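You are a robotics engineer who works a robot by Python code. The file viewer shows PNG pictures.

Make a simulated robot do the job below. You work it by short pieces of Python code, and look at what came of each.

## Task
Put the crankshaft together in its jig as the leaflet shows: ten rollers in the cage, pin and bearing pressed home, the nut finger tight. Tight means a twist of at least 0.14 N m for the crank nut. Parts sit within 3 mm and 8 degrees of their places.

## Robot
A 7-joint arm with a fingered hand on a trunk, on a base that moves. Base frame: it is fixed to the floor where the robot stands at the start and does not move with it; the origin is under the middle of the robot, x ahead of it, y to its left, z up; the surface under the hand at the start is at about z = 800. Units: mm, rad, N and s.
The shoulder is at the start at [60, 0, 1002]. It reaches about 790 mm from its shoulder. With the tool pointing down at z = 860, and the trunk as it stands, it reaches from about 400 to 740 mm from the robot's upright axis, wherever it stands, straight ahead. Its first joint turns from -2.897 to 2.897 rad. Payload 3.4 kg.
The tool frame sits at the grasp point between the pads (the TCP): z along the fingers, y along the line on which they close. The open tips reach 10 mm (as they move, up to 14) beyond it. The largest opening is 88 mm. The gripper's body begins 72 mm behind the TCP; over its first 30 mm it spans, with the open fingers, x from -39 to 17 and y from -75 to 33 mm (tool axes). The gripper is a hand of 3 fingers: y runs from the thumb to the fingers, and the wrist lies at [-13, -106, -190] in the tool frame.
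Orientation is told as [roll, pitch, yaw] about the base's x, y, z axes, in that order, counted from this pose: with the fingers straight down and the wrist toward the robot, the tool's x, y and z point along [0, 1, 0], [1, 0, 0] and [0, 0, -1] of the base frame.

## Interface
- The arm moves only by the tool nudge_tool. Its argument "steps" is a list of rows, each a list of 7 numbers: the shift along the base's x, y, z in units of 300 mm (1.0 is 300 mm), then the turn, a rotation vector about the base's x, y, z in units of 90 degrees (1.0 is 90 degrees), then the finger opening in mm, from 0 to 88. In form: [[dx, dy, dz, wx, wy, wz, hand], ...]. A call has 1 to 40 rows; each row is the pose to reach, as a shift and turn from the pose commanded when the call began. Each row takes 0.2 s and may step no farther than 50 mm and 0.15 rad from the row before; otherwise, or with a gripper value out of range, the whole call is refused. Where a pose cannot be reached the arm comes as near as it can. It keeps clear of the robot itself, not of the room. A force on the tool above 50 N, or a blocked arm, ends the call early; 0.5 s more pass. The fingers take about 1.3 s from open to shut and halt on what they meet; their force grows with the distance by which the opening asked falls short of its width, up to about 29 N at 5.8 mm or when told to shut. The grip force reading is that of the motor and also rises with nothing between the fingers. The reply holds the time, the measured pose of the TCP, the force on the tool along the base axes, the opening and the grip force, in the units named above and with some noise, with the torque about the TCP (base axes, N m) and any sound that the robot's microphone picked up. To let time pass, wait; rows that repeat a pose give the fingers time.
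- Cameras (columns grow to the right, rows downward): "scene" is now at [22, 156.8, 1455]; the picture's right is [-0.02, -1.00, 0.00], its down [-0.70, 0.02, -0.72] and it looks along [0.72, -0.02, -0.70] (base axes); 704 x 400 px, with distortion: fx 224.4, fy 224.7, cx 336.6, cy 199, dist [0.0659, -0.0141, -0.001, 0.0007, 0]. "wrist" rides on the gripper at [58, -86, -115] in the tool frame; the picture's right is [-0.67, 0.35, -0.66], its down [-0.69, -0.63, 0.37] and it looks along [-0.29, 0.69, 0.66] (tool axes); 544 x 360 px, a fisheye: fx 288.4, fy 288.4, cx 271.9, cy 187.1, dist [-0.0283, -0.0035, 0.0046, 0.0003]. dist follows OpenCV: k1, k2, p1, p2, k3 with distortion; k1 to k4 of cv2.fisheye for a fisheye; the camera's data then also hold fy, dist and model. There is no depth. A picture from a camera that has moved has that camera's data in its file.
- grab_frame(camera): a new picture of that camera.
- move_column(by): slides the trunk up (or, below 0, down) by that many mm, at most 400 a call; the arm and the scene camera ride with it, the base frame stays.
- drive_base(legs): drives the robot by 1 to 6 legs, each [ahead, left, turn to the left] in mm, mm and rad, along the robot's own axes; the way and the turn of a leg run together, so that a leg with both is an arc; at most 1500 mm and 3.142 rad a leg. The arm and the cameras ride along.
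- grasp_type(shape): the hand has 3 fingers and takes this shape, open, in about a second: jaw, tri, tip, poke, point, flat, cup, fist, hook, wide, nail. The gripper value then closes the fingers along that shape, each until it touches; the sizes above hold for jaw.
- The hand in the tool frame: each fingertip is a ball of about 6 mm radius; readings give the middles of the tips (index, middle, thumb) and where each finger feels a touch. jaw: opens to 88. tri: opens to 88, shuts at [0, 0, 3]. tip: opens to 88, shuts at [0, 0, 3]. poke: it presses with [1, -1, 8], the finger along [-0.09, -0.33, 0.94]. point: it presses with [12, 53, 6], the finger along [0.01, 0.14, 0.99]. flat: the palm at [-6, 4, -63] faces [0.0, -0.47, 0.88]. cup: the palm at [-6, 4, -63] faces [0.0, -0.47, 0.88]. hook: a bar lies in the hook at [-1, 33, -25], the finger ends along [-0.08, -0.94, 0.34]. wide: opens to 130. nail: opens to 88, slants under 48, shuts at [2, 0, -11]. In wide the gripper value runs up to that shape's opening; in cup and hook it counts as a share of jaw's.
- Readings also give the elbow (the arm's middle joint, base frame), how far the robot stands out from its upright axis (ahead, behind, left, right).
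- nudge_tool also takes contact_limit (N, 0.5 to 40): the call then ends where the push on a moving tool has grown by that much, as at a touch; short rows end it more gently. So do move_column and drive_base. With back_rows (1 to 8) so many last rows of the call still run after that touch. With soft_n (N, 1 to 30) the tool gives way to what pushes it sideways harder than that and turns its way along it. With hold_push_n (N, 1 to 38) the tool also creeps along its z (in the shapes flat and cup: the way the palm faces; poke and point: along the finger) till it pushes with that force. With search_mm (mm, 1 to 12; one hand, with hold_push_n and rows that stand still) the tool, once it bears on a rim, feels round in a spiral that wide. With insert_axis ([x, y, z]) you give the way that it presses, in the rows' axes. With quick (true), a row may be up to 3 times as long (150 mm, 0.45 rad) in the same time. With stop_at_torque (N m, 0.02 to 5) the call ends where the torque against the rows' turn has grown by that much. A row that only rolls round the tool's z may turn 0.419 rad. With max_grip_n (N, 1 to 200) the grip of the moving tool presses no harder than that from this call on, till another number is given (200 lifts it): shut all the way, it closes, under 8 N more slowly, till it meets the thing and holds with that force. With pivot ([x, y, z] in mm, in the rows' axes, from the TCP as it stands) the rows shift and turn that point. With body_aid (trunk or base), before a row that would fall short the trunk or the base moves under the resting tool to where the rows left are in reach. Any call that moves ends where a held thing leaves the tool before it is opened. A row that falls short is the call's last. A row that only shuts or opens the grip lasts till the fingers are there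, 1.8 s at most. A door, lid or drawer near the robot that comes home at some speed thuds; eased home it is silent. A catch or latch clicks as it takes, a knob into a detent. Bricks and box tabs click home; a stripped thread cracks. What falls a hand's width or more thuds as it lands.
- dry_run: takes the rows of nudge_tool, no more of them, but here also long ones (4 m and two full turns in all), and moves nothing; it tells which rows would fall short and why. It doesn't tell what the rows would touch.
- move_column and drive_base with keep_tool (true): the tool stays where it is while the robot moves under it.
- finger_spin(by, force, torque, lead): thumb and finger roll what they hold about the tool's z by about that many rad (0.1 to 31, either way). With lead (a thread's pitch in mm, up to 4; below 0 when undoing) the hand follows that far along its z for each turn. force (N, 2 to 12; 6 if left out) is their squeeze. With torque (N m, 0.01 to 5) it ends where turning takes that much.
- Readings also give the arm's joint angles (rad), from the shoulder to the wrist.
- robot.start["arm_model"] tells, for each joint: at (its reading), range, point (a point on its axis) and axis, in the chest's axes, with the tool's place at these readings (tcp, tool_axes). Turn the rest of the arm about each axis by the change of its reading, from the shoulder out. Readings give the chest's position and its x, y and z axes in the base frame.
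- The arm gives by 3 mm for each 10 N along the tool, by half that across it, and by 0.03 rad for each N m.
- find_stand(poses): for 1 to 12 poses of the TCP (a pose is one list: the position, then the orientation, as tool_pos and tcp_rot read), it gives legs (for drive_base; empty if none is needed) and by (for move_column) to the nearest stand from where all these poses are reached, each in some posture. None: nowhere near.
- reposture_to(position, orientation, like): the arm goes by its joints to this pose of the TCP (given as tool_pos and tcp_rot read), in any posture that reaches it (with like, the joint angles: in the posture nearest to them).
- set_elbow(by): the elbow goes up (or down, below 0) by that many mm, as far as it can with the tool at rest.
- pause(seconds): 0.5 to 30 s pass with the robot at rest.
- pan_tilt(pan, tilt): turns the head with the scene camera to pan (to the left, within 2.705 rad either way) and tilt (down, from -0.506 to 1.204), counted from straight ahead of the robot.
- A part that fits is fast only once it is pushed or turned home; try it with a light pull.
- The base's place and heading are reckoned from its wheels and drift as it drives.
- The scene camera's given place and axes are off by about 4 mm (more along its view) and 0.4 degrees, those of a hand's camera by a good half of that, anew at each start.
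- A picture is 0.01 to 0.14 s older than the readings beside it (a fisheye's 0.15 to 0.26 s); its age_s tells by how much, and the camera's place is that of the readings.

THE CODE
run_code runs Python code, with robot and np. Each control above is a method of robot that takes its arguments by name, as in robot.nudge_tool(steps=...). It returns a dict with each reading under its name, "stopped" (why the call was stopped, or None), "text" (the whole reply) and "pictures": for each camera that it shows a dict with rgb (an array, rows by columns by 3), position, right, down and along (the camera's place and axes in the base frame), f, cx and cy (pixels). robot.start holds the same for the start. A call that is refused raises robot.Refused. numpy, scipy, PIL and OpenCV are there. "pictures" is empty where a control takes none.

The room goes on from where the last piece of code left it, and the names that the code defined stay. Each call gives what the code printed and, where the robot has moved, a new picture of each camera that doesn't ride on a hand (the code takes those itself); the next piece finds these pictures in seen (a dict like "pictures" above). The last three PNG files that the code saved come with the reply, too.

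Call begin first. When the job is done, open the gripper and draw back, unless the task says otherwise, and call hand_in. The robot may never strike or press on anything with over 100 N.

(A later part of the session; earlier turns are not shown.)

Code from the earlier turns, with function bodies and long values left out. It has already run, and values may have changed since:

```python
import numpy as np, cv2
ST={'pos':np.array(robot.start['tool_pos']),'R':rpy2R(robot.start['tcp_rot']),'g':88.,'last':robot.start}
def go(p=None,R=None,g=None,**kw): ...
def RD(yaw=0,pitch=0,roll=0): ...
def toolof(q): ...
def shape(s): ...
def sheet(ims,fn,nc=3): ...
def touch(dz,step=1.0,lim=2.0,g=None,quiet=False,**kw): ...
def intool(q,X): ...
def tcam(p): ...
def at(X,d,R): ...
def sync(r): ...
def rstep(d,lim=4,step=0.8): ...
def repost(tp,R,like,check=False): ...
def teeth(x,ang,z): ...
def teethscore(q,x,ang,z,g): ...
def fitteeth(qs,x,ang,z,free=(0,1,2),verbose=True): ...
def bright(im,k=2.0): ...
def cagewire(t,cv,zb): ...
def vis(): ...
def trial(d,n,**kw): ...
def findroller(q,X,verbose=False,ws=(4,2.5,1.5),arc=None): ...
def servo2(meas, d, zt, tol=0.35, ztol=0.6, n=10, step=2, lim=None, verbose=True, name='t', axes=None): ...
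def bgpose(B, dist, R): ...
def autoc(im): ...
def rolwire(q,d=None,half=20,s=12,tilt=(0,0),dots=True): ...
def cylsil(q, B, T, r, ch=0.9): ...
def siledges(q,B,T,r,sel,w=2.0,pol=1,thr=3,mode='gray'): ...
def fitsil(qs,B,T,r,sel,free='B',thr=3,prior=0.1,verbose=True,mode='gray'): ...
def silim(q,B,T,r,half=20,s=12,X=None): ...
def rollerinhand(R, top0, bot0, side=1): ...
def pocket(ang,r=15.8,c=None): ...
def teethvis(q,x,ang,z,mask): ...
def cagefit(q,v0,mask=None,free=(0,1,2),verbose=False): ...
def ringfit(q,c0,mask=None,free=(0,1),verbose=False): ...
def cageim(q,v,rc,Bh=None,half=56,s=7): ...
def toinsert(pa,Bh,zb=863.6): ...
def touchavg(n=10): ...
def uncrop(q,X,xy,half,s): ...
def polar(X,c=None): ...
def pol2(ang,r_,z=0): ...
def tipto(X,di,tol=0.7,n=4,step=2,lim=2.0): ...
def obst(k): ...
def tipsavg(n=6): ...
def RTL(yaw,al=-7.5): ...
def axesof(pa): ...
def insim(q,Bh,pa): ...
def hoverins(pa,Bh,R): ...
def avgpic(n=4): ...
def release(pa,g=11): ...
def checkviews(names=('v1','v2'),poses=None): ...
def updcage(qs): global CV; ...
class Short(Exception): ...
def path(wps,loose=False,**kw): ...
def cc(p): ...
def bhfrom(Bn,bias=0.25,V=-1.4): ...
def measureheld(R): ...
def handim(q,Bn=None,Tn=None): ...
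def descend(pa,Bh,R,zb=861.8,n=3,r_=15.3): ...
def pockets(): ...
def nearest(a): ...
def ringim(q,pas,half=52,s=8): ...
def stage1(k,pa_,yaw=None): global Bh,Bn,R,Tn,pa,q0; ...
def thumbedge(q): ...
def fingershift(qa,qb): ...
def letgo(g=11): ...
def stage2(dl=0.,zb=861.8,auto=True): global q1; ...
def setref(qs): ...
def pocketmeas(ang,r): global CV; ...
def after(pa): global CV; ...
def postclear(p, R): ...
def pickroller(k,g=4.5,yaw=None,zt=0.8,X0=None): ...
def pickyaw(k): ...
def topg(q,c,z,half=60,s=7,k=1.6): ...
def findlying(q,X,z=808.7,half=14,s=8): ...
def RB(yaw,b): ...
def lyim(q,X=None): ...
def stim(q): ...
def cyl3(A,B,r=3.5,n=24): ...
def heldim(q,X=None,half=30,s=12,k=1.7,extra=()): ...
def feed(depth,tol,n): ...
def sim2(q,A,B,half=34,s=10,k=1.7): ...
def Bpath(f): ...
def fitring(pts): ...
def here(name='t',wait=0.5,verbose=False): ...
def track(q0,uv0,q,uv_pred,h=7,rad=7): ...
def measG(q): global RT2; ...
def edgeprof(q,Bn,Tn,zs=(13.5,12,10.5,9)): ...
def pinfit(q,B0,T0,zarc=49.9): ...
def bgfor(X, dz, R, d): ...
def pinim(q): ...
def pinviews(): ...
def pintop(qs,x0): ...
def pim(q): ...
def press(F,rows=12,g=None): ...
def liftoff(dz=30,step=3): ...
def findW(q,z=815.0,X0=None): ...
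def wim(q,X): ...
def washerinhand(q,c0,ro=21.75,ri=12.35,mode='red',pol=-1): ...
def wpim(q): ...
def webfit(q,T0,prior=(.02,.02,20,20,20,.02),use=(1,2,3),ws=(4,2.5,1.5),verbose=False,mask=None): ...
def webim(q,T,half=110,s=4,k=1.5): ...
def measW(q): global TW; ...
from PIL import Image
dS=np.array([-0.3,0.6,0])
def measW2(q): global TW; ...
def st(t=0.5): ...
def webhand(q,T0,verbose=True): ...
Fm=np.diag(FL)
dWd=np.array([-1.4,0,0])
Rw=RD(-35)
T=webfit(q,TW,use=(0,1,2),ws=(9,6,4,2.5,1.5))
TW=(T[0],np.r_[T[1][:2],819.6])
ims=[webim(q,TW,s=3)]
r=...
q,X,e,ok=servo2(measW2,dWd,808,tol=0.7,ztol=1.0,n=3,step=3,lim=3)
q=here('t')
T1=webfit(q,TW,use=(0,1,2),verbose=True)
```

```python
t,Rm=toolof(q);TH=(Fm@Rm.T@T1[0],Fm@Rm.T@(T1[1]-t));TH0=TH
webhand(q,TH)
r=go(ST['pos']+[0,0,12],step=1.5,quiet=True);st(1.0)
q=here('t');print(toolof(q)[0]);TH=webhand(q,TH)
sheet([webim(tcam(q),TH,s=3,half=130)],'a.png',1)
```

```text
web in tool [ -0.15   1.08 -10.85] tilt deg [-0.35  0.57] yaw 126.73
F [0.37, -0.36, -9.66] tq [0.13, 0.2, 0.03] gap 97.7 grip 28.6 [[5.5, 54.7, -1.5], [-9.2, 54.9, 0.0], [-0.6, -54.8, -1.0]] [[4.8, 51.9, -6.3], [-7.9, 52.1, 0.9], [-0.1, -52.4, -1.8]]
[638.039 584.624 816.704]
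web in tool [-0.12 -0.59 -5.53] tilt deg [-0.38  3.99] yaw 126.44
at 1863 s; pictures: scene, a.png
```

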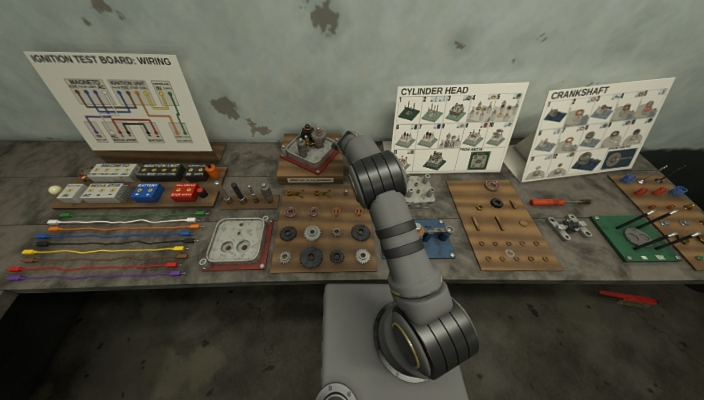

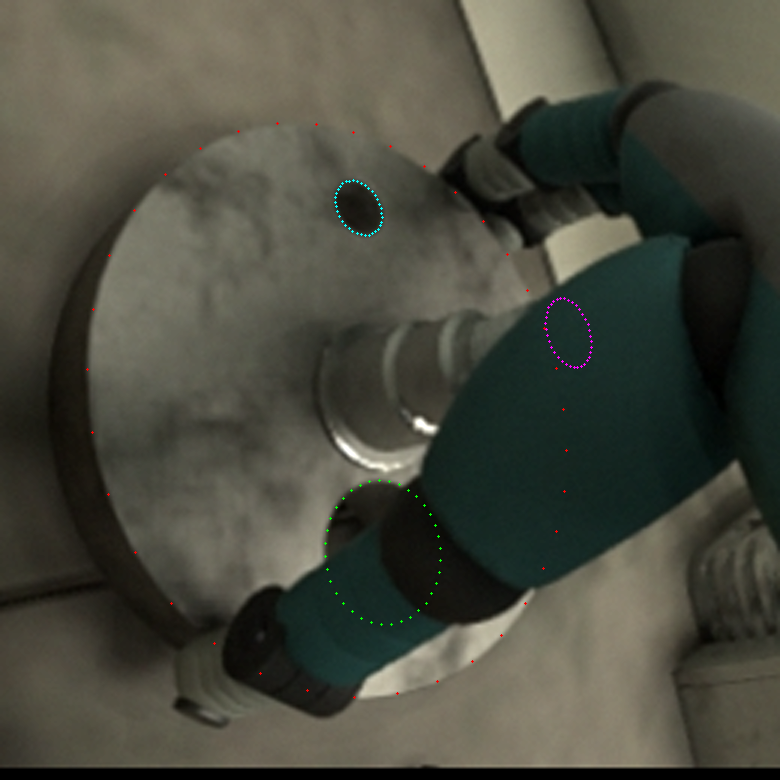

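```python
r=go(ST['pos']+[0,0,-8],step=1,quiet=True);st()
r=go(None,None,120,hold=2,quiet=True);st()
r=go(ST['pos']+[0,0,75],step=6,quiet=True)
shape('tri');go(None,None,30,hold=1,quiet=True)
q=here('t');T=webfit(q,TW,use=(0,1,2),ws=(6,4,2.5,1.5));TW=(T[0],np.r_[T[1][:2],819.6]);print(T[1],np.degrees(np.arctan2(T[0][1,0],T[0][0,0])));ims=[webim(q,TW,s=3)]
go(None,RD(-50),None,astep=0.06,quiet=True)
dS=np.array([0.4,0.6,0])
q,X,e,ok=servo2(measW2,dS,876,tol=0.9,ztol=1.5,n=3,step=10)
q,X,e,ok=servo2(measW2,dS,832.3,tol=0.6,ztol=0.9,n=6,step=4,lim=4)
ims.append(webim(q,TW,s=3));sheet(ims,'a.png',2);st();print(intool(q,X))
```

```text
F [3.44, -0.43, 6.14] tq [0.51, 0.74, -0.02] gap 97.9 grip 28.5 [[5.4, 55.8, -0.9], [-9.2, 54.9, 0.0], [0.7, -56.7, -1.9]] [[6.8, 51.9, -6.6], [-8.0, 52.1, 1.4], [1.4, -51.8, -4.0]]
!! short 4.904343720956107 ['out of reach, approached as far as the arm can'] ["row 1 (row 1: the arm can't take that pose from this posture; short by 0.0 mm and 0.052 rad)"] [-0.384, 0.937, -0.25, 1.265, -0.494, 0.724, 1.433]
Traceback (most recent call last):
  File "code244", line 2, in <module>
    r=go(None,None,120,hold=2,quiet=True);st()
  File "code3", line 32, in go
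    def go(p=None,R=None,g=None,**kw): return path([(p,R,g)],**kw)
                                              ~~~~^^^^^^^^^^^^^^^^
  File "code124", line 8, in path
    print('!! short',dv,sh,[r[k] for k in sh],r['joint angles']);sync(r);raise Short()
                                                                         ^^^^^^^^^^^^^
Short
at 1868 s; pictures: scene
```

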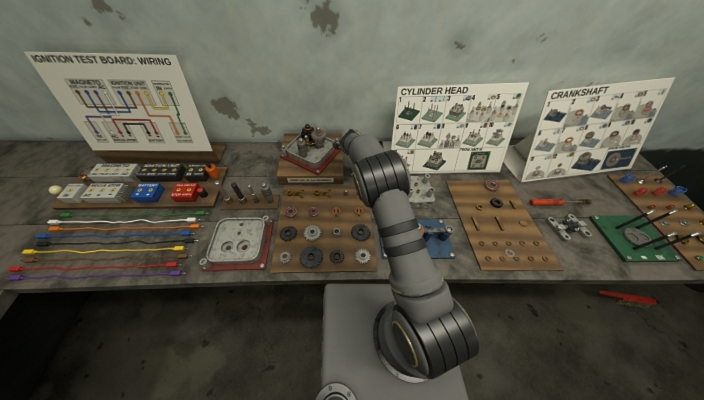

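```python
print(ST['last']['text']);r=st();print(r['tool_pos'],r['tcp_rot'])
q=here('t');Image.fromarray(bright(q['rgb'],1.4)).resize((1088,720),Image.LANCZOS).save('b.png')
```

```text
clock: 1867.7
tool_pos: [637.8, 589.2, 815.0]
tcp_rot: [0.0, 0.051, -0.612]
ft_force: [-0.2, 0.3, 0.5]
mean force: [0.38, -0.74, -0.63]
ft_torque: [-0.04, 0.0, 0.02]
finger_gap: 121.3
grip_force: 0.0
shape: wide
fingertips: [[5.4, 66.0, -9.2], [-8.7, 66.1, -6.8], [-0.7, -66.8, -8.9]]
joint angles: [-0.384, 0.937, -0.25, 1.265, -0.494, 0.724, 1.433]
elbow: [294.8, 541.0, 1160.7]
out of reach, approached as far as the arm can: row 1 (row 1: the arm can't take that pose from this posture; short by 0.0 mm and 0.052 rad)
joints allow a turn about the tool's z of: [0.698, -2.269]
trunk travel left (down, up): [-505.0, 85.0]
robot x, y, heading: [45.3, 402.9, 0.218]
stands out: [681.0, 277.0, 281.0, 277.0]
chest position: [38.7, 403.9, 1032.1]
chest axes: [[0.9758, 0.2189, -0.0001], [-0.2189, 0.9758, -0.0008], [-0.0001, 0.0008, 1.0]]
head pan, tilt: [0.0, 0.949]
F [-0.02, -0.25, 0.13] tq [0.0, 0.01, 0.01] gap 121.2 grip 0.2 [[5.2, 64.7, -8.2], [-8.7, 66.1, -6.8], [-0.7, -66.8, -8.9]] None
[637.9, 589.2, 814.9] [0.002, 0.051, -0.612]
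at 1869 s; pictures: scene, b.png
```

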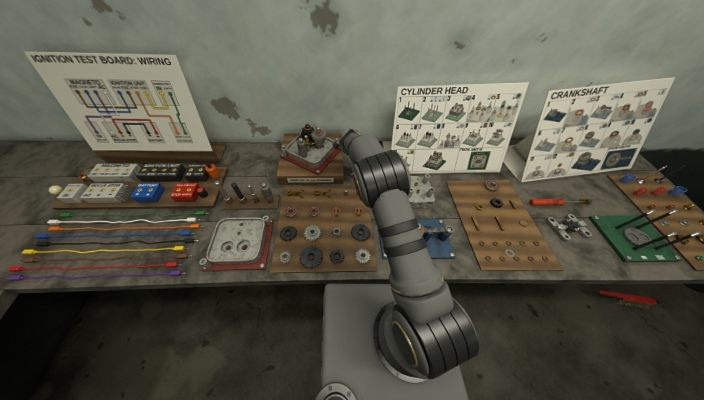

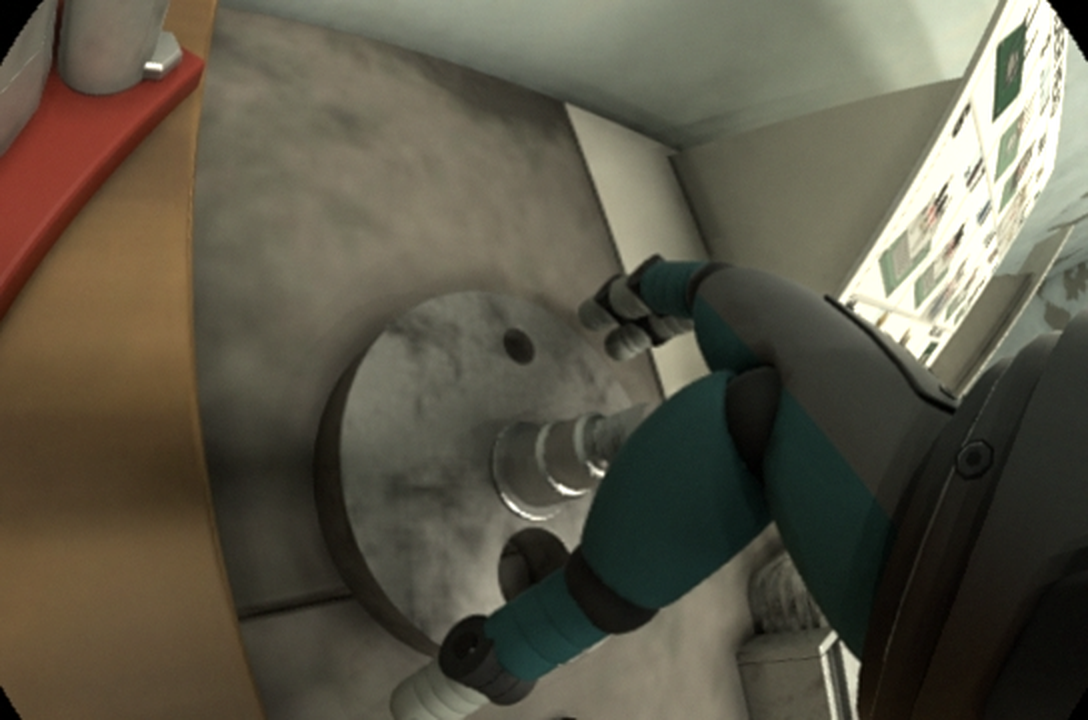

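```python
r=go(ST['pos']+[0,0,70],step=6,quiet=True)
go(None,RD(-50),None,astep=0.06,quiet=True)
shape('tri');go(None,None,30,hold=1,quiet=True)
q=here('t');T=webfit(q,TW,use=(0,1,2),ws=(6,4,2.5,1.5));TW=(T[0],np.r_[T[1][:2],819.6]);print(T[1],np.degrees(np.arctan2(T[0][1,0],T[0][0,0])),q['tool_R'][:,2]);ims=[webim(q,TW,s=3)]
dS=np.array([0.4,0.6,0])
q,X,e,ok=servo2(measW2,dS,876,tol=0.9,ztol=1.5,n=3,step=10)
q,X,e,ok=servo2(measW2,dS,832.3,tol=0.6,ztol=0.9,n=6,step=4,lim=4)
ims.append(webim(q,TW,s=3));sheet(ims,'a.png',2);st();print(intool(q,X))
```

```text
[638.343 583.922 819.61 ] -179.197730578491 [ 0.001  0.006 -1.   ]
  err [-0.9  -0.23 -6.1 ];  err [-0.34  0.46 -0.15]; ok
  err [ -0.33   0.47 -43.85];  err [1.32 1.4  0.47];  err [ 0.65  0.05 -0.86];  err [-0.46 -0.72  1.07];  err [ 0.16 -0.29  1.35];  err [-0.08 -0.31 -0.42]; ok
F [-0.08, -0.18, 0.04] tq [0.03, 0.0, 0.0] gap 28.3 grip 0.1 [[7.0, 20.6, 4.1], [-7.2, 20.8, 2.9], [-0.2, -22.5, 2.5]] None
[ 0.094  0.837 13.105]
at 1887 s; pictures: scene, a.png
```

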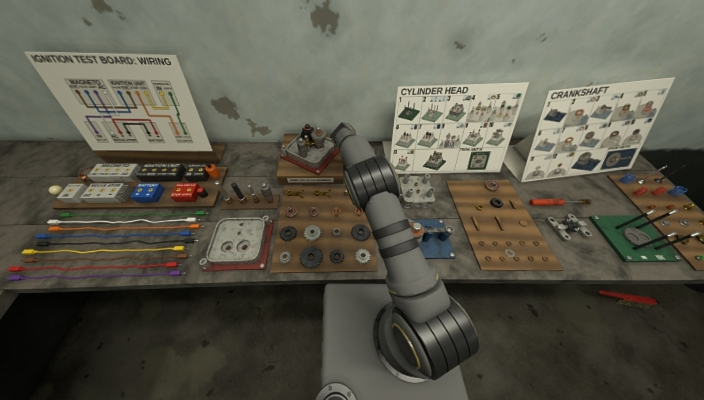

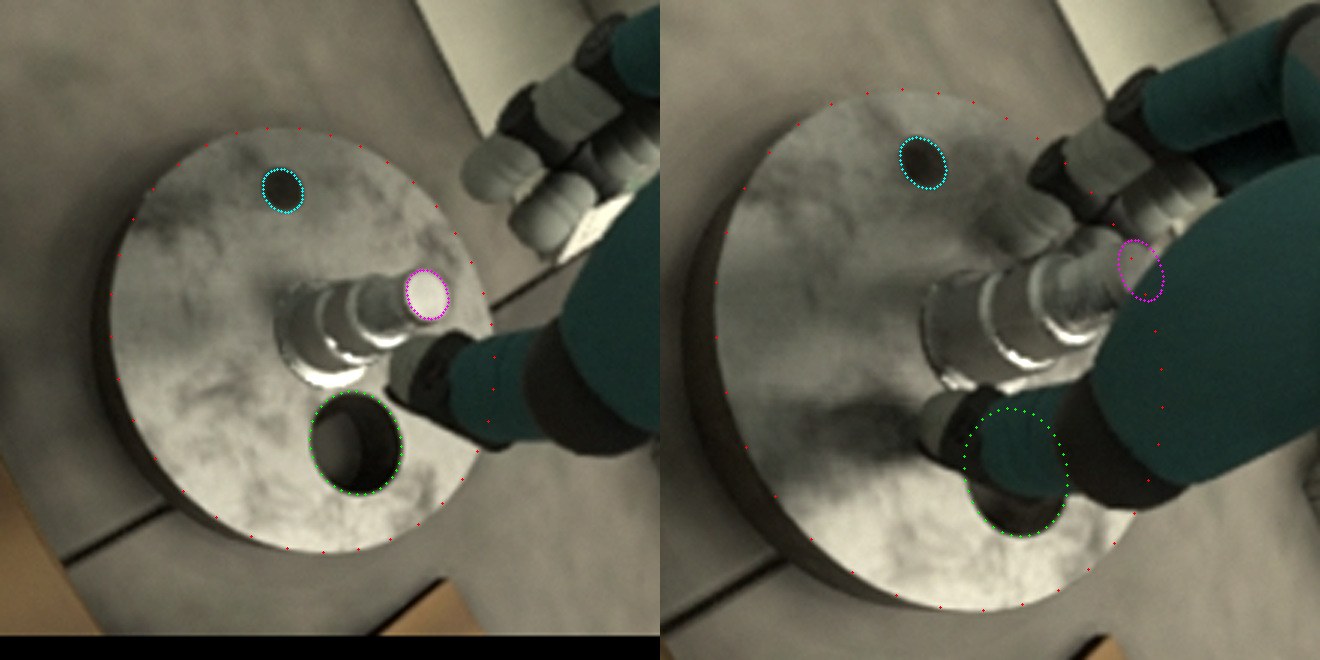

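```python
go(None,None,16,hold=1,quiet=True);st()
go(None,None,7,hold=2,max_grip_n=19,quiet=True);st();st()
q=here('t');T1=webfit(q,TW,use=(0,1,2));t,Rm=toolof(q);TH=(Fm@Rm.T@T1[0],Fm@Rm.T@(T1[1]-t));TH0=TH;webhand(q,TH)
for i in range(3):
    r=go(ST['pos']+[0,0,3],step=1,quiet=True);r2=st()
    q=here('t');print(toolof(q)[0]);TH=webhand(q,TH)
    if r['stopped']:break
sheet([webim(tcam(q),TH,s=3,half=130)],'a.png',1)
```

```text
F [2.02, 0.44, 0.38] tq [0.0, -0.01, -0.02] gap 16.8 grip 6.5 [[8.3, 13.3, 2.7], [-6.9, 14.3, 3.5], [1.6, -12.5, 2.4]] [[4.9, 10.3, 2.9], [-5.5, 9.6, 2.8], [0.1, -7.9, 2.3]]
F [2.36, 0.58, 0.11] tq [-0.07, 0.0, 0.05] gap 14.2 grip 18.9 [[7.7, 12.1, 2.6], [-8.2, 13.1, 1.3], [1.4, -12.1, 1.5]] [[6.0, 10.4, 2.8], [-6.1, 9.9, 3.1], [0.2, -8.0, 1.9]]
F [2.64, 0.68, -0.15] tq [-0.05, -0.01, 0.0] gap 14.1 grip 19.3 [[7.7, 12.1, 2.6], [-8.2, 13.1, 1.3], [1.4, -12.1, 1.5]] [[5.8, 9.7, 2.6], [-6.1, 9.9, 2.8], [-0.7, -7.8, 2.1]]
web in tool [ 0.22  0.89 12.17] tilt deg [-0.03 -0.39] yaw 140.89
F [0.67, 1.36, -7.56] tq [0.01, -0.02, 0.04] gap 13.3 grip 19.0 [[7.7, 12.1, 2.6], [-8.5, 12.8, 3.7], [0.1, -12.0, 1.6]] [[6.1, 8.5, 3.4], [-6.8, 8.8, 3.2], [0.1, -7.5, 3.1]]
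[638.036 583.823 833.903]
web in tool [-0.38  0.57 13.49] tilt deg [-0.04 -0.02] yaw 141.07
!! short 7.661599825133218 [] [] [-0.445, 0.993, -0.316, 1.119, -0.45, 0.967, 1.625]
Traceback (most recent call last):
  File "code247", line 5, in <module>
    r=go(ST['pos']+[0,0,3],step=1,quiet=True);r2=st()
  File "code3", line 32, in go
    def go(p=None,R=None,g=None,**kw): return path([(p,R,g)],**kw)
                                              ~~~~^^^^^^^^^^^^^^^^
  File "code124", line 8, in path
    print('!! short',dv,sh,[r[k] for k in sh],r['joint angles']);sync(r);raise Short()
                                                                         ^^^^^^^^^^^^^
Short
at 1894 s; pictures: scene
```

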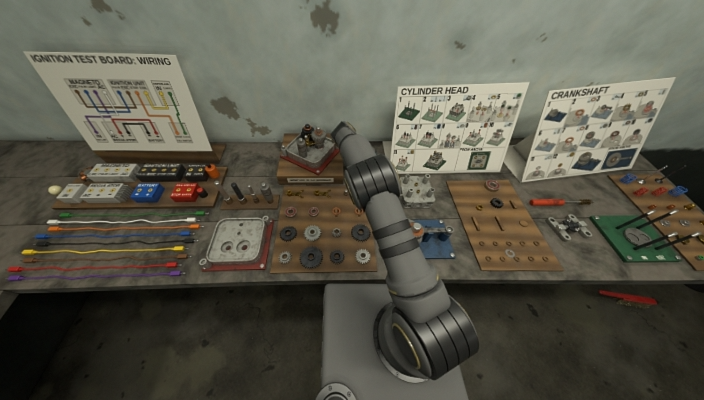

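```python
st();q=here('t');print(toolof(q)[0]);TH=webhand(q,TH)
for i in range(2):
    r=go(ST['pos']+[0,0,4],step=1,quiet=True,loose=True);r2=st()
    q=here('t');print(toolof(q)[0]);TH=webhand(q,TH)
    if r['stopped']:break
sheet([webim(tcam(q),TH,s=3,half=130)],'a.png',1)
```

```text
F [-0.47, -0.01, -12.37] tq [-0.04, -0.01, 0.01] gap 12.5 grip 18.9 [[6.7, 11.8, 3.7], [-8.5, 12.8, 3.7], [0.1, -12.0, 1.6]] [[5.0, 9.0, 4.0], [-6.2, 9.8, 3.1], [0.8, -9.3, 1.8]]
[639.03  584.474 835.451]
web in tool [-0.72  0.3  14.64] tilt deg [ 0.02 -0.42] yaw 140.69
F [0.75, 1.5, -6.58] tq [0.01, -0.03, 0.07] gap 11.1 grip 19.0 [[5.4, 7.3, 2.3], [-6.6, 12.2, 1.9], [2.1, -10.0, 2.2]] [[2.2, 5.0, 1.3], [-6.0, 8.8, 1.4], [-0.4, -7.2, 2.2]]
[639.016 584.488 845.411]
web in tool [-4.03 -0.03 25.62] tilt deg [-0.05 -0.25] yaw 140.65
F [2.8, 2.01, 0.24] tq [0.02, -0.02, 0.0] gap 7.9 grip 6.4 [[5.3, 4.4, 1.9], [-8.8, 11.0, 2.7], [2.1, -5.8, 0.9]] [None, [-6.9, 8.3, 7.0], [-1.7, -3.6, 5.5]]
[638.488 584.947 853.625]
web in tool [-6.75 -0.37 32.77] tilt deg [ 0.24 -0.31] yaw 141.09
at 1900 s; pictures: scene, a.png
```

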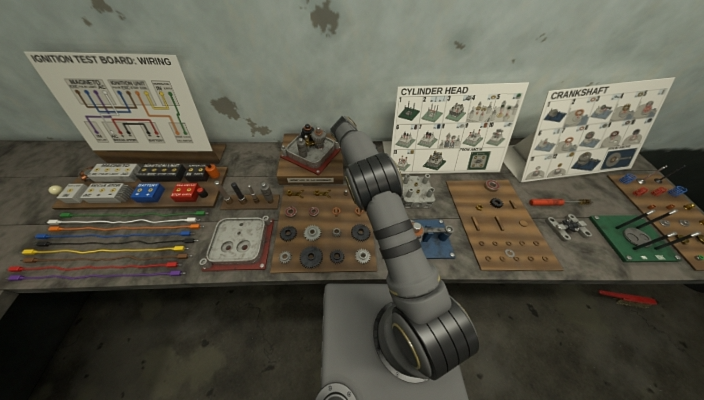

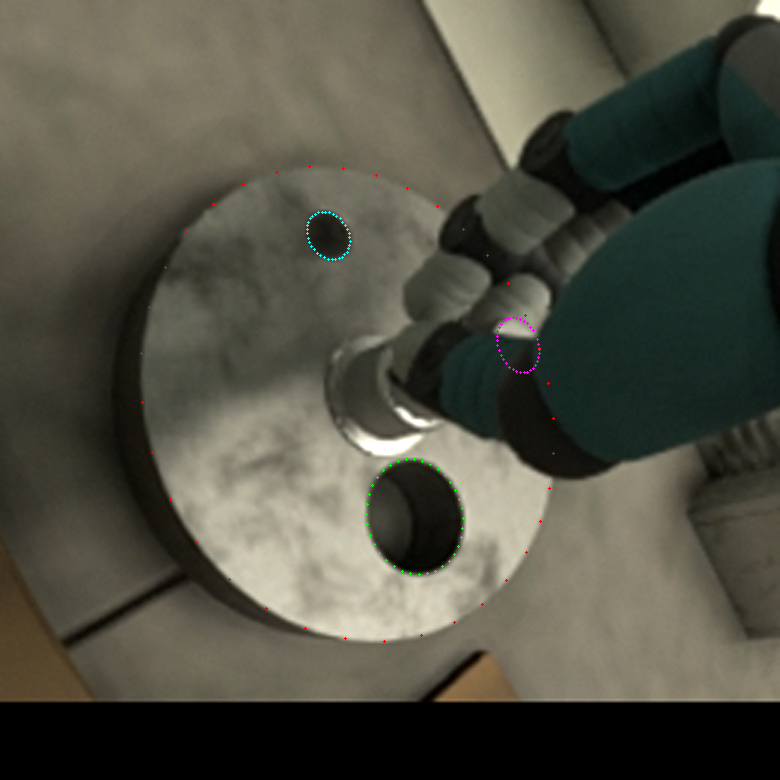

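```python
go(None,None,36,hold=1,quiet=True,loose=True);st()
q=here('t');T=webfit(q,TW,use=(0,1,2),ws=(9,6,4,2.5,1.5));TW=(T[0],np.r_[T[1][:2],819.6]);print(T[1],np.degrees(np.arctan2(T[0][1,0],T[0][0,0])),q['tool_R'][:,2]);ims=[webim(q,TW,s=3)]
sync(ST['last']);go(None,RD(-50),None,quiet=True)
q,X,e,ok=servo2(measW2,dS,850,tol=1.5,ztol=2,n=2,step=4,lim=4)
go(None,None,30,hold=1,quiet=True)
q,X,e,ok=servo2(measW2,dS,831.5,tol=0.6,ztol=0.8,n=6,step=4,lim=4)
ims.append(webim(q,TW,s=3));sheet(ims,'a.png',2);st();print(intool(q,X))
```

```text
F [0.07, -0.09, 0.2] tq [0.03, -0.02, 0.01] gap 36.1 grip 0.1 [[6.7, 24.3, 3.1], [-8.5, 24.1, 3.2], [-0.3, -25.1, 1.7]] None
[633.733 580.387 819.61 ] -179.4164060347786 [ 0.006  0.004 -1.   ]
!! short 7.112664760833293 [] [] [-0.445, 0.97, -0.314, 1.117, -0.447, 0.986, 1.6]
Traceback (most recent call last):
  File "code249", line 3, in <module>
    sync(ST['last']);go(None,RD(-50),None,quiet=True)
                     ~~^^^^^^^^^^^^^^^^^^^^^^^^^^^^^^
  File "code3", line 32, in go
    def go(p=None,R=None,g=None,**kw): return path([(p,R,g)],**kw)
                                              ~~~~^^^^^^^^^^^^^^^^
  File "code124", line 8, in path
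    print('!! short',dv,sh,[r[k] for k in sh],r['joint angles']);sync(r);raise Short()
                                                                         ^^^^^^^^^^^^^
Short
at 1903 s; pictures: scene
```

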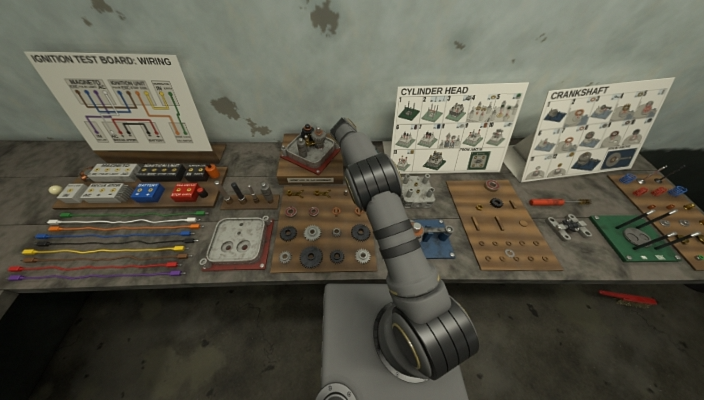

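```python
q,X,e,ok=servo2(measW2,dS,848,tol=1.5,ztol=2,n=2,step=4,lim=4)
go(None,None,30,hold=1,quiet=True)
q,X,e,ok=servo2(measW2,dS,831.5,tol=0.6,ztol=0.8,n=6,step=4,lim=4)
ims.append(webim(q,TW,s=3));sheet(ims,'a.png',2);st();print(intool(q,X),q['tool_R'][:,2])
```

```text
err [-4.34 -4.14  0.79];  err [-0.36 -0.03  0.31]; ok
  err [ -0.36   0.01 -16.14];  err [-0.69  0.57 -0.04];  err [-0.67 -0.19 -0.54];  err [0.37 0.85 1.16];  err [ 0.48 -0.27  0.09]; ok
F [0.06, -0.2, -0.15] tq [0.0, -0.02, -0.02] gap 30.4 grip 0.1 [[7.3, 20.5, 2.5], [-8.0, 21.1, 2.6], [0.9, -20.9, 3.1]] None
[ 0.606  1.17  11.8  ] [-0.003  0.004 -1.   ]
at 1912 s; pictures: scene, a.png
```

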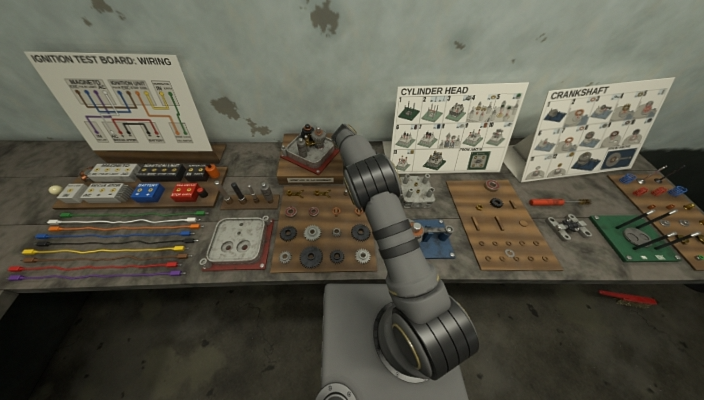

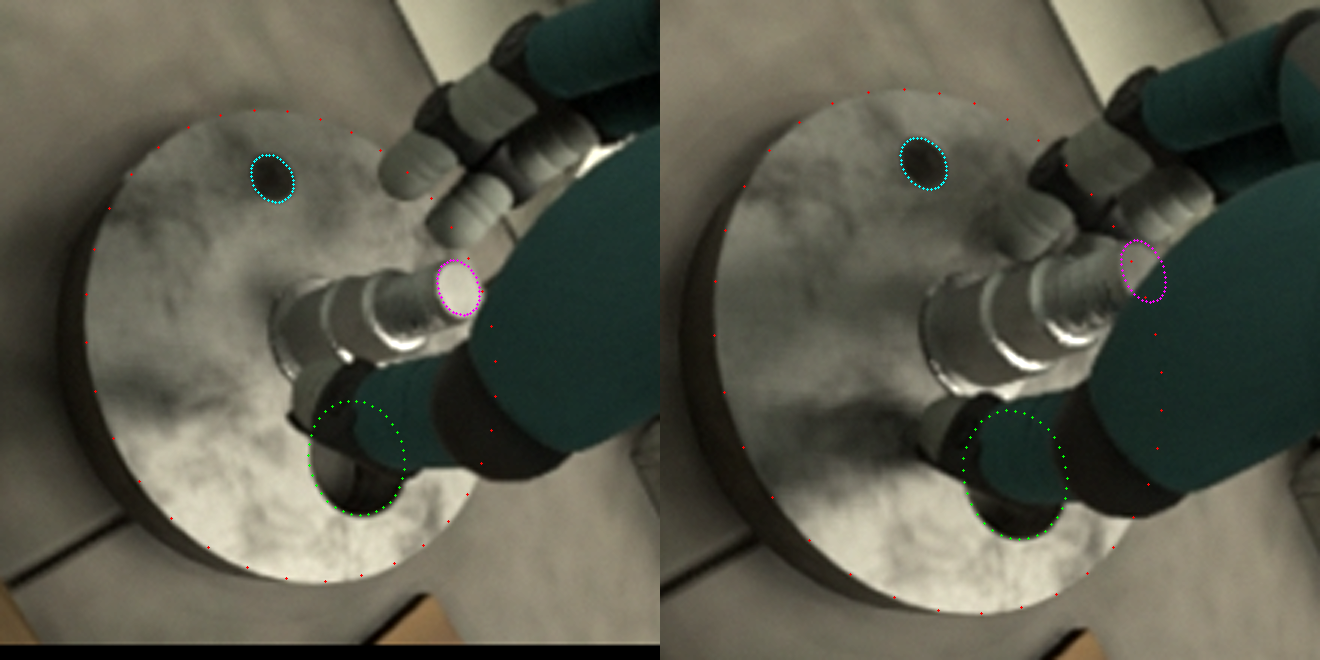

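```python
go(None,None,16,hold=1,quiet=True);st()
def th_from(q):
    global TH
    T1=webfit(q,TW,use=(0,1,2));t,Rm=toolof(q);TH=(Fm@Rm.T@T1[0],Fm@Rm.T@(T1[1]-t));return TH
for g,F in((7,19),(6,24),(3,200)):
    r=go(None,None,g,hold=2,max_grip_n=F,quiet=True);st()
    q=here('t');TH=webhand(q,th_from(q))
    if abs(TH[1][0])>2:break
sheet([webim(tcam(q),TH,s=3,half=130)],'a.png',1)
```

```text
F [0.47, -1.47, -0.43] tq [-0.01, -0.03, -0.01] gap 15.6 grip 0.1 [[6.7, 15.1, 3.5], [-6.9, 13.6, 3.7], [-0.1, -15.2, 3.2]] [[4.5, 10.9, 4.9], [-4.6, 9.7, 3.2], None]
F [1.43, -0.21, 0.22] tq [0.0, 0.03, 0.04] gap 13.3 grip 13.4 [[7.9, 11.8, 3.3], [-8.1, 12.9, 3.8], [-0.9, -12.1, 1.5]] [[4.9, 9.7, 3.2], [-5.7, 8.4, 2.0], [-0.3, -8.3, 1.9]]
web in tool [ 0.04  0.77 11.63] tilt deg [-0.31 -0.1 ] yaw 140.56
F [1.43, 0.8, -0.13] tq [-0.02, -0.06, 0.03] gap 13.2 grip 16.7 [[7.4, 12.6, 2.7], [-8.1, 12.9, 3.8], [-0.9, -12.1, 1.5]] [[5.2, 9.8, 3.1], [-6.8, 10.9, 3.2], [-0.3, -7.8, 1.5]]
web in tool [-0.28  0.88 11.58] tilt deg [-0.32 -0.04] yaw 140.57
F [0.8, 0.81, -0.05] tq [-0.05, 0.01, -0.01] gap 12.1 grip 20.4 [[6.9, 12.1, 2.6], [-8.1, 12.9, 3.8], [-0.9, -12.1, 1.5]] [[4.9, 10.2, 3.8], [-6.3, 10.0, 4.5], [0.7, -7.9, 1.8]]
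web in tool [-0.02  0.88 11.61] tilt deg [-0.32 -0.11] yaw 140.69
at 1920 s; pictures: scene, a.png
```

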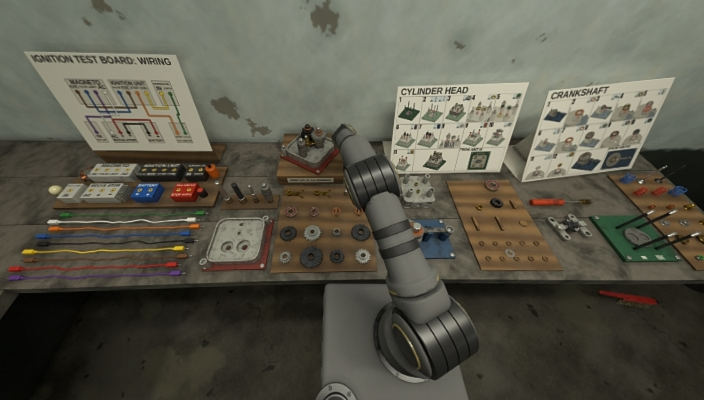

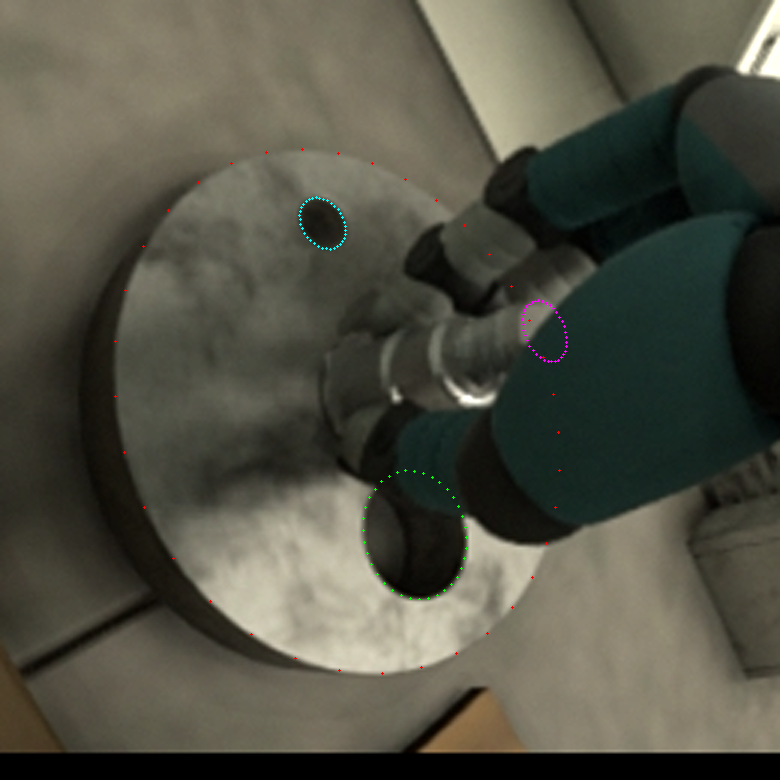

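```python
go(None,None,0,hold=2,quiet=True);r=st()
if r['grip_force']<26:
    go(None,None,24,hold=1,quiet=True);st()
    q,X,e,ok=servo2(measW2,dS,831.7,tol=0.6,ztol=0.8,n=4,step=4,lim=4)
    go(None,None,0,hold=3,quiet=True);st();st()
q=here('t');TH=webhand(q,th_from(q))
```

```text
F [0.97, 0.35, 0.5] tq [-0.02, -0.03, -0.01] gap 12.1 grip 20.6 [[6.9, 12.1, 2.6], [-8.1, 12.9, 3.8], [-0.9, -12.1, 1.5]] [[4.0, 10.5, 2.8], [-6.5, 9.9, 4.8], [0.0, -8.0, 2.2]]
F [0.77, -0.01, -0.15] tq [0.01, 0.0, -0.01] gap 23.3 grip 0.1 [[7.9, 16.8, 4.6], [-7.5, 17.9, 2.8], [-0.1, -18.0, 3.2]] None
  err [ 0.12 -0.76 -0.45];  err [-0.02 -0.48  0.05]; ok
F [-1.27, -1.6, 0.1] tq [-0.09, 0.05, -0.06] gap 8.2 grip 29.3 [[7.3, 11.3, 4.0], [-7.2, 12.4, 2.7], [0.3, -12.3, 2.2]] [[6.6, 9.1, 4.0], [-4.5, 8.9, 5.5], [0.5, -9.1, 1.7]]
F [-1.93, -2.44, -0.03] tq [-0.18, 0.01, -0.1] gap 6.2 grip 29.0 [[12.6, 8.2, 3.4], [-4.7, 13.2, 4.0], [1.3, -12.1, 3.1]] [[10.1, 6.5, 3.4], [-1.2, 9.3, 7.7], [0.7, -8.9, 1.8]]
web in tool [-0.54  0.82 12.14] tilt deg [-0.43 -0.36] yaw 143.1
at 1928 s; pictures: scene
```

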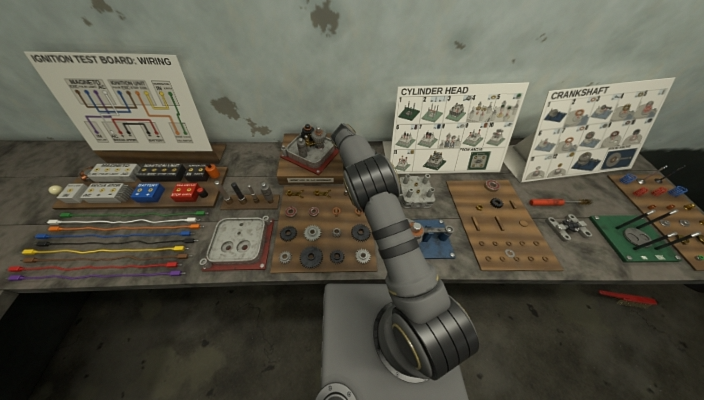

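```python
for i in range(4): st(1.0)
q=here('t');TH=webhand(q,th_from(q))
sheet([webim(tcam(q),TH,s=4,half=110)],'a.png',1)
```

```text
F [3.92, 2.14, 0.96] tq [-0.03, -0.06, 0.07] gap 7.4 grip 29.2 [[6.9, 9.9, 3.4], [-7.4, 13.4, 4.1], [-1.8, -11.0, 2.1]] [[4.9, 7.8, 3.9], [-6.6, 11.2, 5.0], [-1.8, -8.5, 2.3]]
F [3.99, 2.45, 0.67] tq [-0.06, -0.11, 0.06] gap 7.4 grip 29.0 [[6.9, 9.9, 3.4], [-7.4, 13.4, 4.1], [-1.8, -11.0, 2.1]] [[4.8, 8.3, 3.1], [-6.7, 11.1, 5.1], [-1.6, -8.4, 2.6]]
F [3.93, 2.29, 0.77] tq [0.0, -0.08, 0.09] gap 7.4 grip 28.9 [[6.9, 9.9, 3.4], [-9.3, 13.3, 4.2], [-1.3, -11.2, 2.0]] [[5.4, 7.9, 3.0], [-6.1, 9.9, 5.0], [-2.4, -7.6, 2.4]]
F [3.12, 1.83, 0.45] tq [-0.02, -0.09, 0.08] gap 7.4 grip 29.1 [[6.9, 9.9, 3.4], [-9.3, 13.3, 4.2], [-1.3, -11.2, 2.0]] [[6.1, 8.0, 4.2], [-7.5, 10.0, 5.0], [-2.3, -8.3, 1.8]]
web in tool [-2.23  0.99 12.13] tilt deg [-0.24 -0.21] yaw 142.31
at 1933 s; pictures: scene, a.png
```

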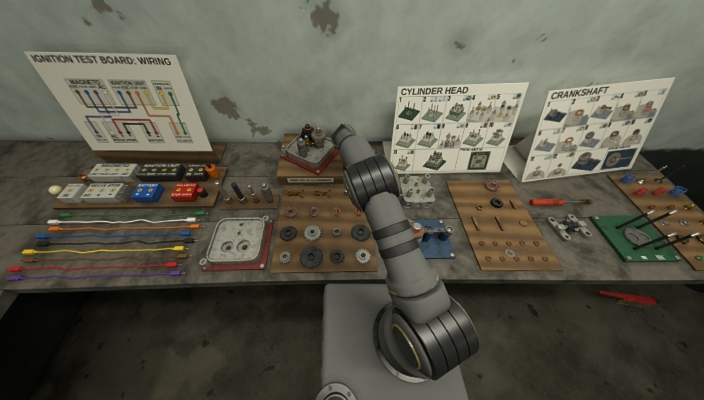

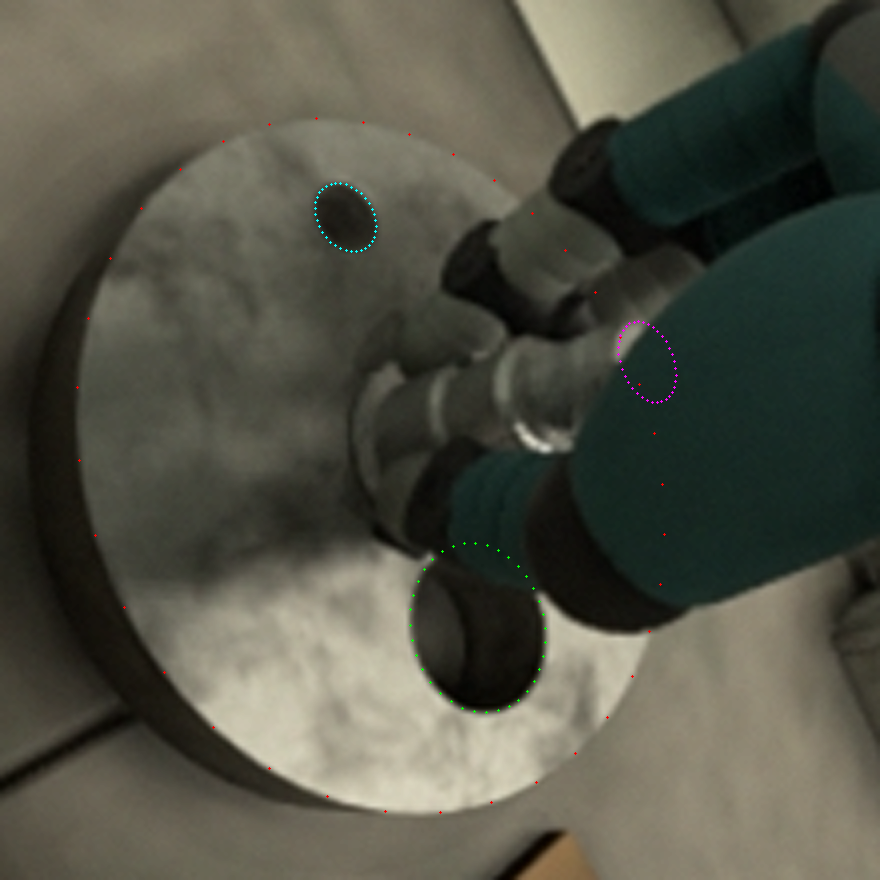

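```python
go(None,None,36,hold=1,quiet=True,loose=True);st()
go(ST['pos']+[0,0,50],step=6,quiet=True,loose=True)
shape('tip');go(None,None,27,hold=1,quiet=True);st()
q=here('t');T=webfit(q,TW,use=(0,1,2),ws=(9,6,4,2.5,1.5));TW=(T[0],np.r_[T[1][:2],819.6]);print(T[1],np.degrees(np.arctan2(T[0][1,0],T[0][0,0])),q['tool_R'][:,2]);ims=[webim(q,TW,s=3)]
dT=np.array([0,0,0.])
q,X,e,ok=servo2(measW2,dT,876,tol=1.0,ztol=2,n=3,step=6,lim=4)
q,X,e,ok=servo2(measW2,dT,844.3,tol=0.6,ztol=0.8,n=6,step=3,lim=2.5)
ims.append(webim(q,TW,s=3));sheet(ims,'a.png',2);st();print(intool(q,X))
```

```text
F [0.08, 0.59, 0.07] tq [0.02, 0.0, -0.01] gap 35.8 grip 0.0 [[6.6, 23.6, 3.1], [-8.6, 24.5, 2.6], [0.0, -24.9, 2.7]] None
F [0.4, -0.31, 0.02] tq [0.0, 0.01, -0.03] gap 25.0 grip 0.0 [[-0.8, 18.3, 2.7], [-7.2, -3.8, -38.7], [0.4, -19.9, 3.2]] None
[631.165 578.206 819.613] -179.63572085136312 [-0.003 -0.003 -1.   ]
  err [-1.29 -1.98 -5.87];  err [ 0.38  0.16 -0.12]; ok
  err [  0.38   0.15 -31.82];  err [-0.09  0.36 -1.15];  err [-0.39  0.38  0.75]; ok
F [-0.14, -0.03, -0.02] tq [-0.01, -0.01, 0.0] gap 25.0 grip 0.0 [[-0.8, 18.3, 2.7], [-7.2, -3.8, -38.7], [0.4, -19.9, 3.2]] None
[ 0.07  -0.539 23.949]
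at 1948 s; pictures: scene, a.png
```

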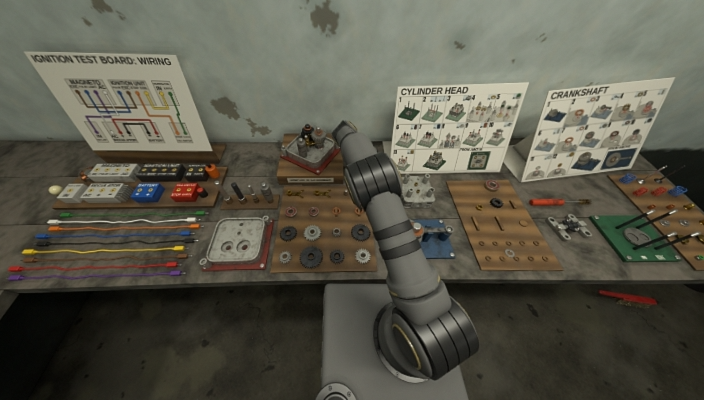

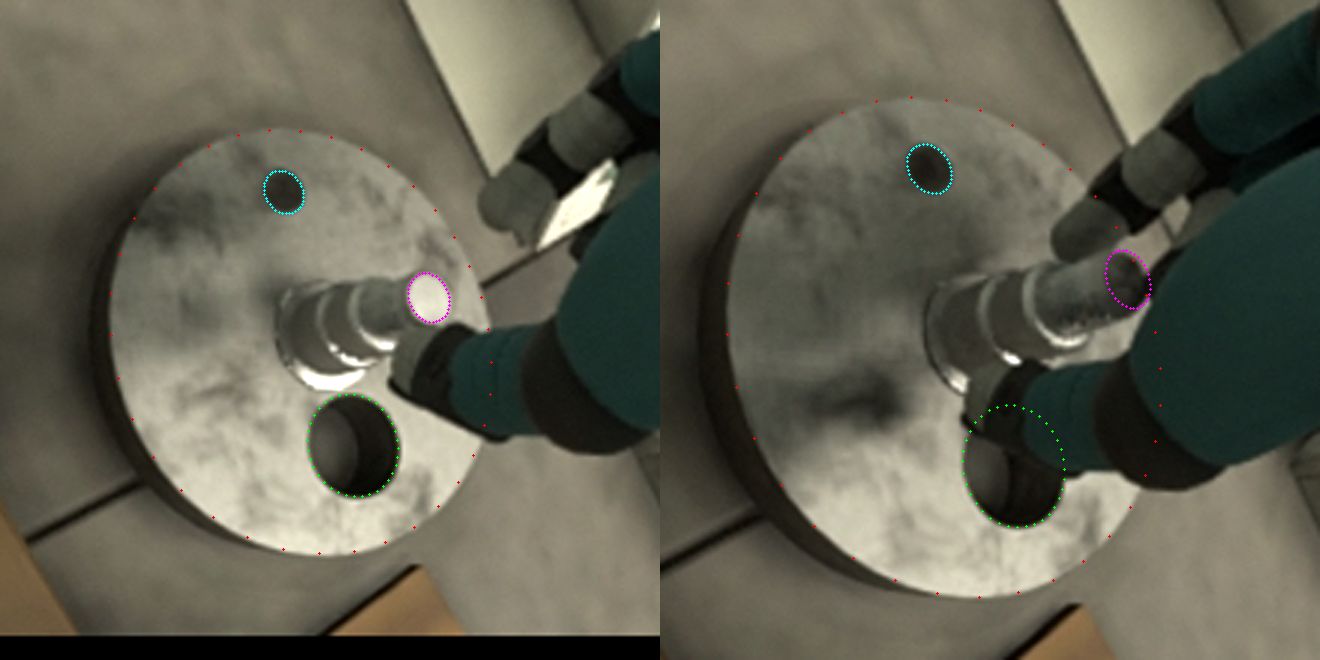

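```python
go(None,None,29,hold=1,quiet=True)
r=touch(11,step=1,lim=1.5);st();q=here('t');X=measW2(q);print(intool(q,X))
```

```text
stopped=stopped in row 4: the force on the tool changed by as much as was asked; the commanded pose now lies on the row's line, as far along as the tool got | clock=1949.8 | tool_pos=[630.0, 584.6, 843.1] | tcp_rot=[-0.003, 0.0, -0.867] | ft_force=[-0.9, 0.4, 0.9] | ft_torque=[-0.02, 0.01, 0.03] | finger_gap=28.9 | grip_force=0.2 {'touch': [None, [-5.0, 6.5, -20.4], None], "joints allow a turn about the tool's z of": [0.524, -2.618], 'stopped in row 4': "the force on the tool changed by as much as was asked; the commanded pose now lies on the row's line, as far along as the tool got"}
stopped=stopped in row 4: the force on the tool changed by as much as was asked; the commanded pose now lies on the row's line, as far along as the tool got | clock=1949.8 | tool_pos=[630.0, 584.6, 843.1] | tcp_rot=[-0.003, 0.0, -0.867] | ft_force=[-0.9, 0.4, 0.9] | ft_torque=[-0.02, 0.01, 0.03] | finger_gap=28.9 | grip_force=0.2 {'touch': [None, [-5.0, 6.5, -20.4], None], "joints allow a turn about the tool's z of": [0.524, -2.618], 'stopped in row 4': "the force on the tool changed by as much as was asked; the commanded pose now lies on the row's line, as far along as the tool got"}
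F [-0.1, 0.12, 0.16] tq [0.02, 0.0, -0.02] gap 28.9 grip 0.1 [[-0.2, 19.9, 3.4], [-6.6, -2.8, -40.0], [-1.0, -20.6, 2.2]] [None, [-5.3, 2.3, -19.6], None]
[-0.21  -0.143 22.217]
at 1951 s; pictures: scene
```

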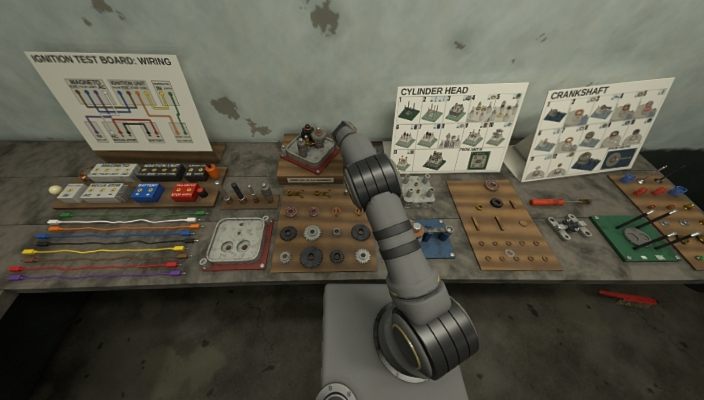

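```python
q,X,e,ok=servo2(measW2,dT,843.8,tol=0.5,ztol=0.6,n=5,step=3)
go(None,None,0,hold=3,max_grip_n=200,quiet=True);st();st();st()
q=here('t');TH=webhand(q,th_from(q))
sheet([webim(tcam(q),TH,s=4,half=110)],'a.png',1)
```

```text
err [-0.24 -0.15  1.82];  err [-0.43 -0.12 -0.17]; ok
F [3.12, 0.93, -0.03] tq [-0.02, -0.01, 0.02] gap 8.9 grip 28.9 [[1.1, 11.7, 3.3], [-8.4, -3.9, -48.1], [-0.4, -11.1, 2.1]] [[-0.2, 8.2, 2.8], None, [0.2, -7.7, 2.5]]
F [3.41, 0.99, -0.05] tq [-0.01, -0.04, 0.04] gap 8.9 grip 29.0 [[1.1, 11.7, 3.3], [-8.4, -3.9, -48.1], [-0.4, -11.1, 2.1]] [[-0.5, 7.4, 2.8], None, [0.3, -8.2, 1.9]]
F [3.08, 1.26, -0.06] tq [-0.05, -0.05, 0.04] gap 8.9 grip 29.1 [[1.1, 11.7, 3.3], [-8.4, -3.9, -48.1], [-0.4, -11.1, 2.1]] [[0.8, 7.9, 3.6], None, [-0.2, -7.1, 2.1]]
web in tool [-1.09 -0.89 23.22] tilt deg [-0.41 -0.43] yaw 140.02
at 1957 s; pictures: scene, a.png
```

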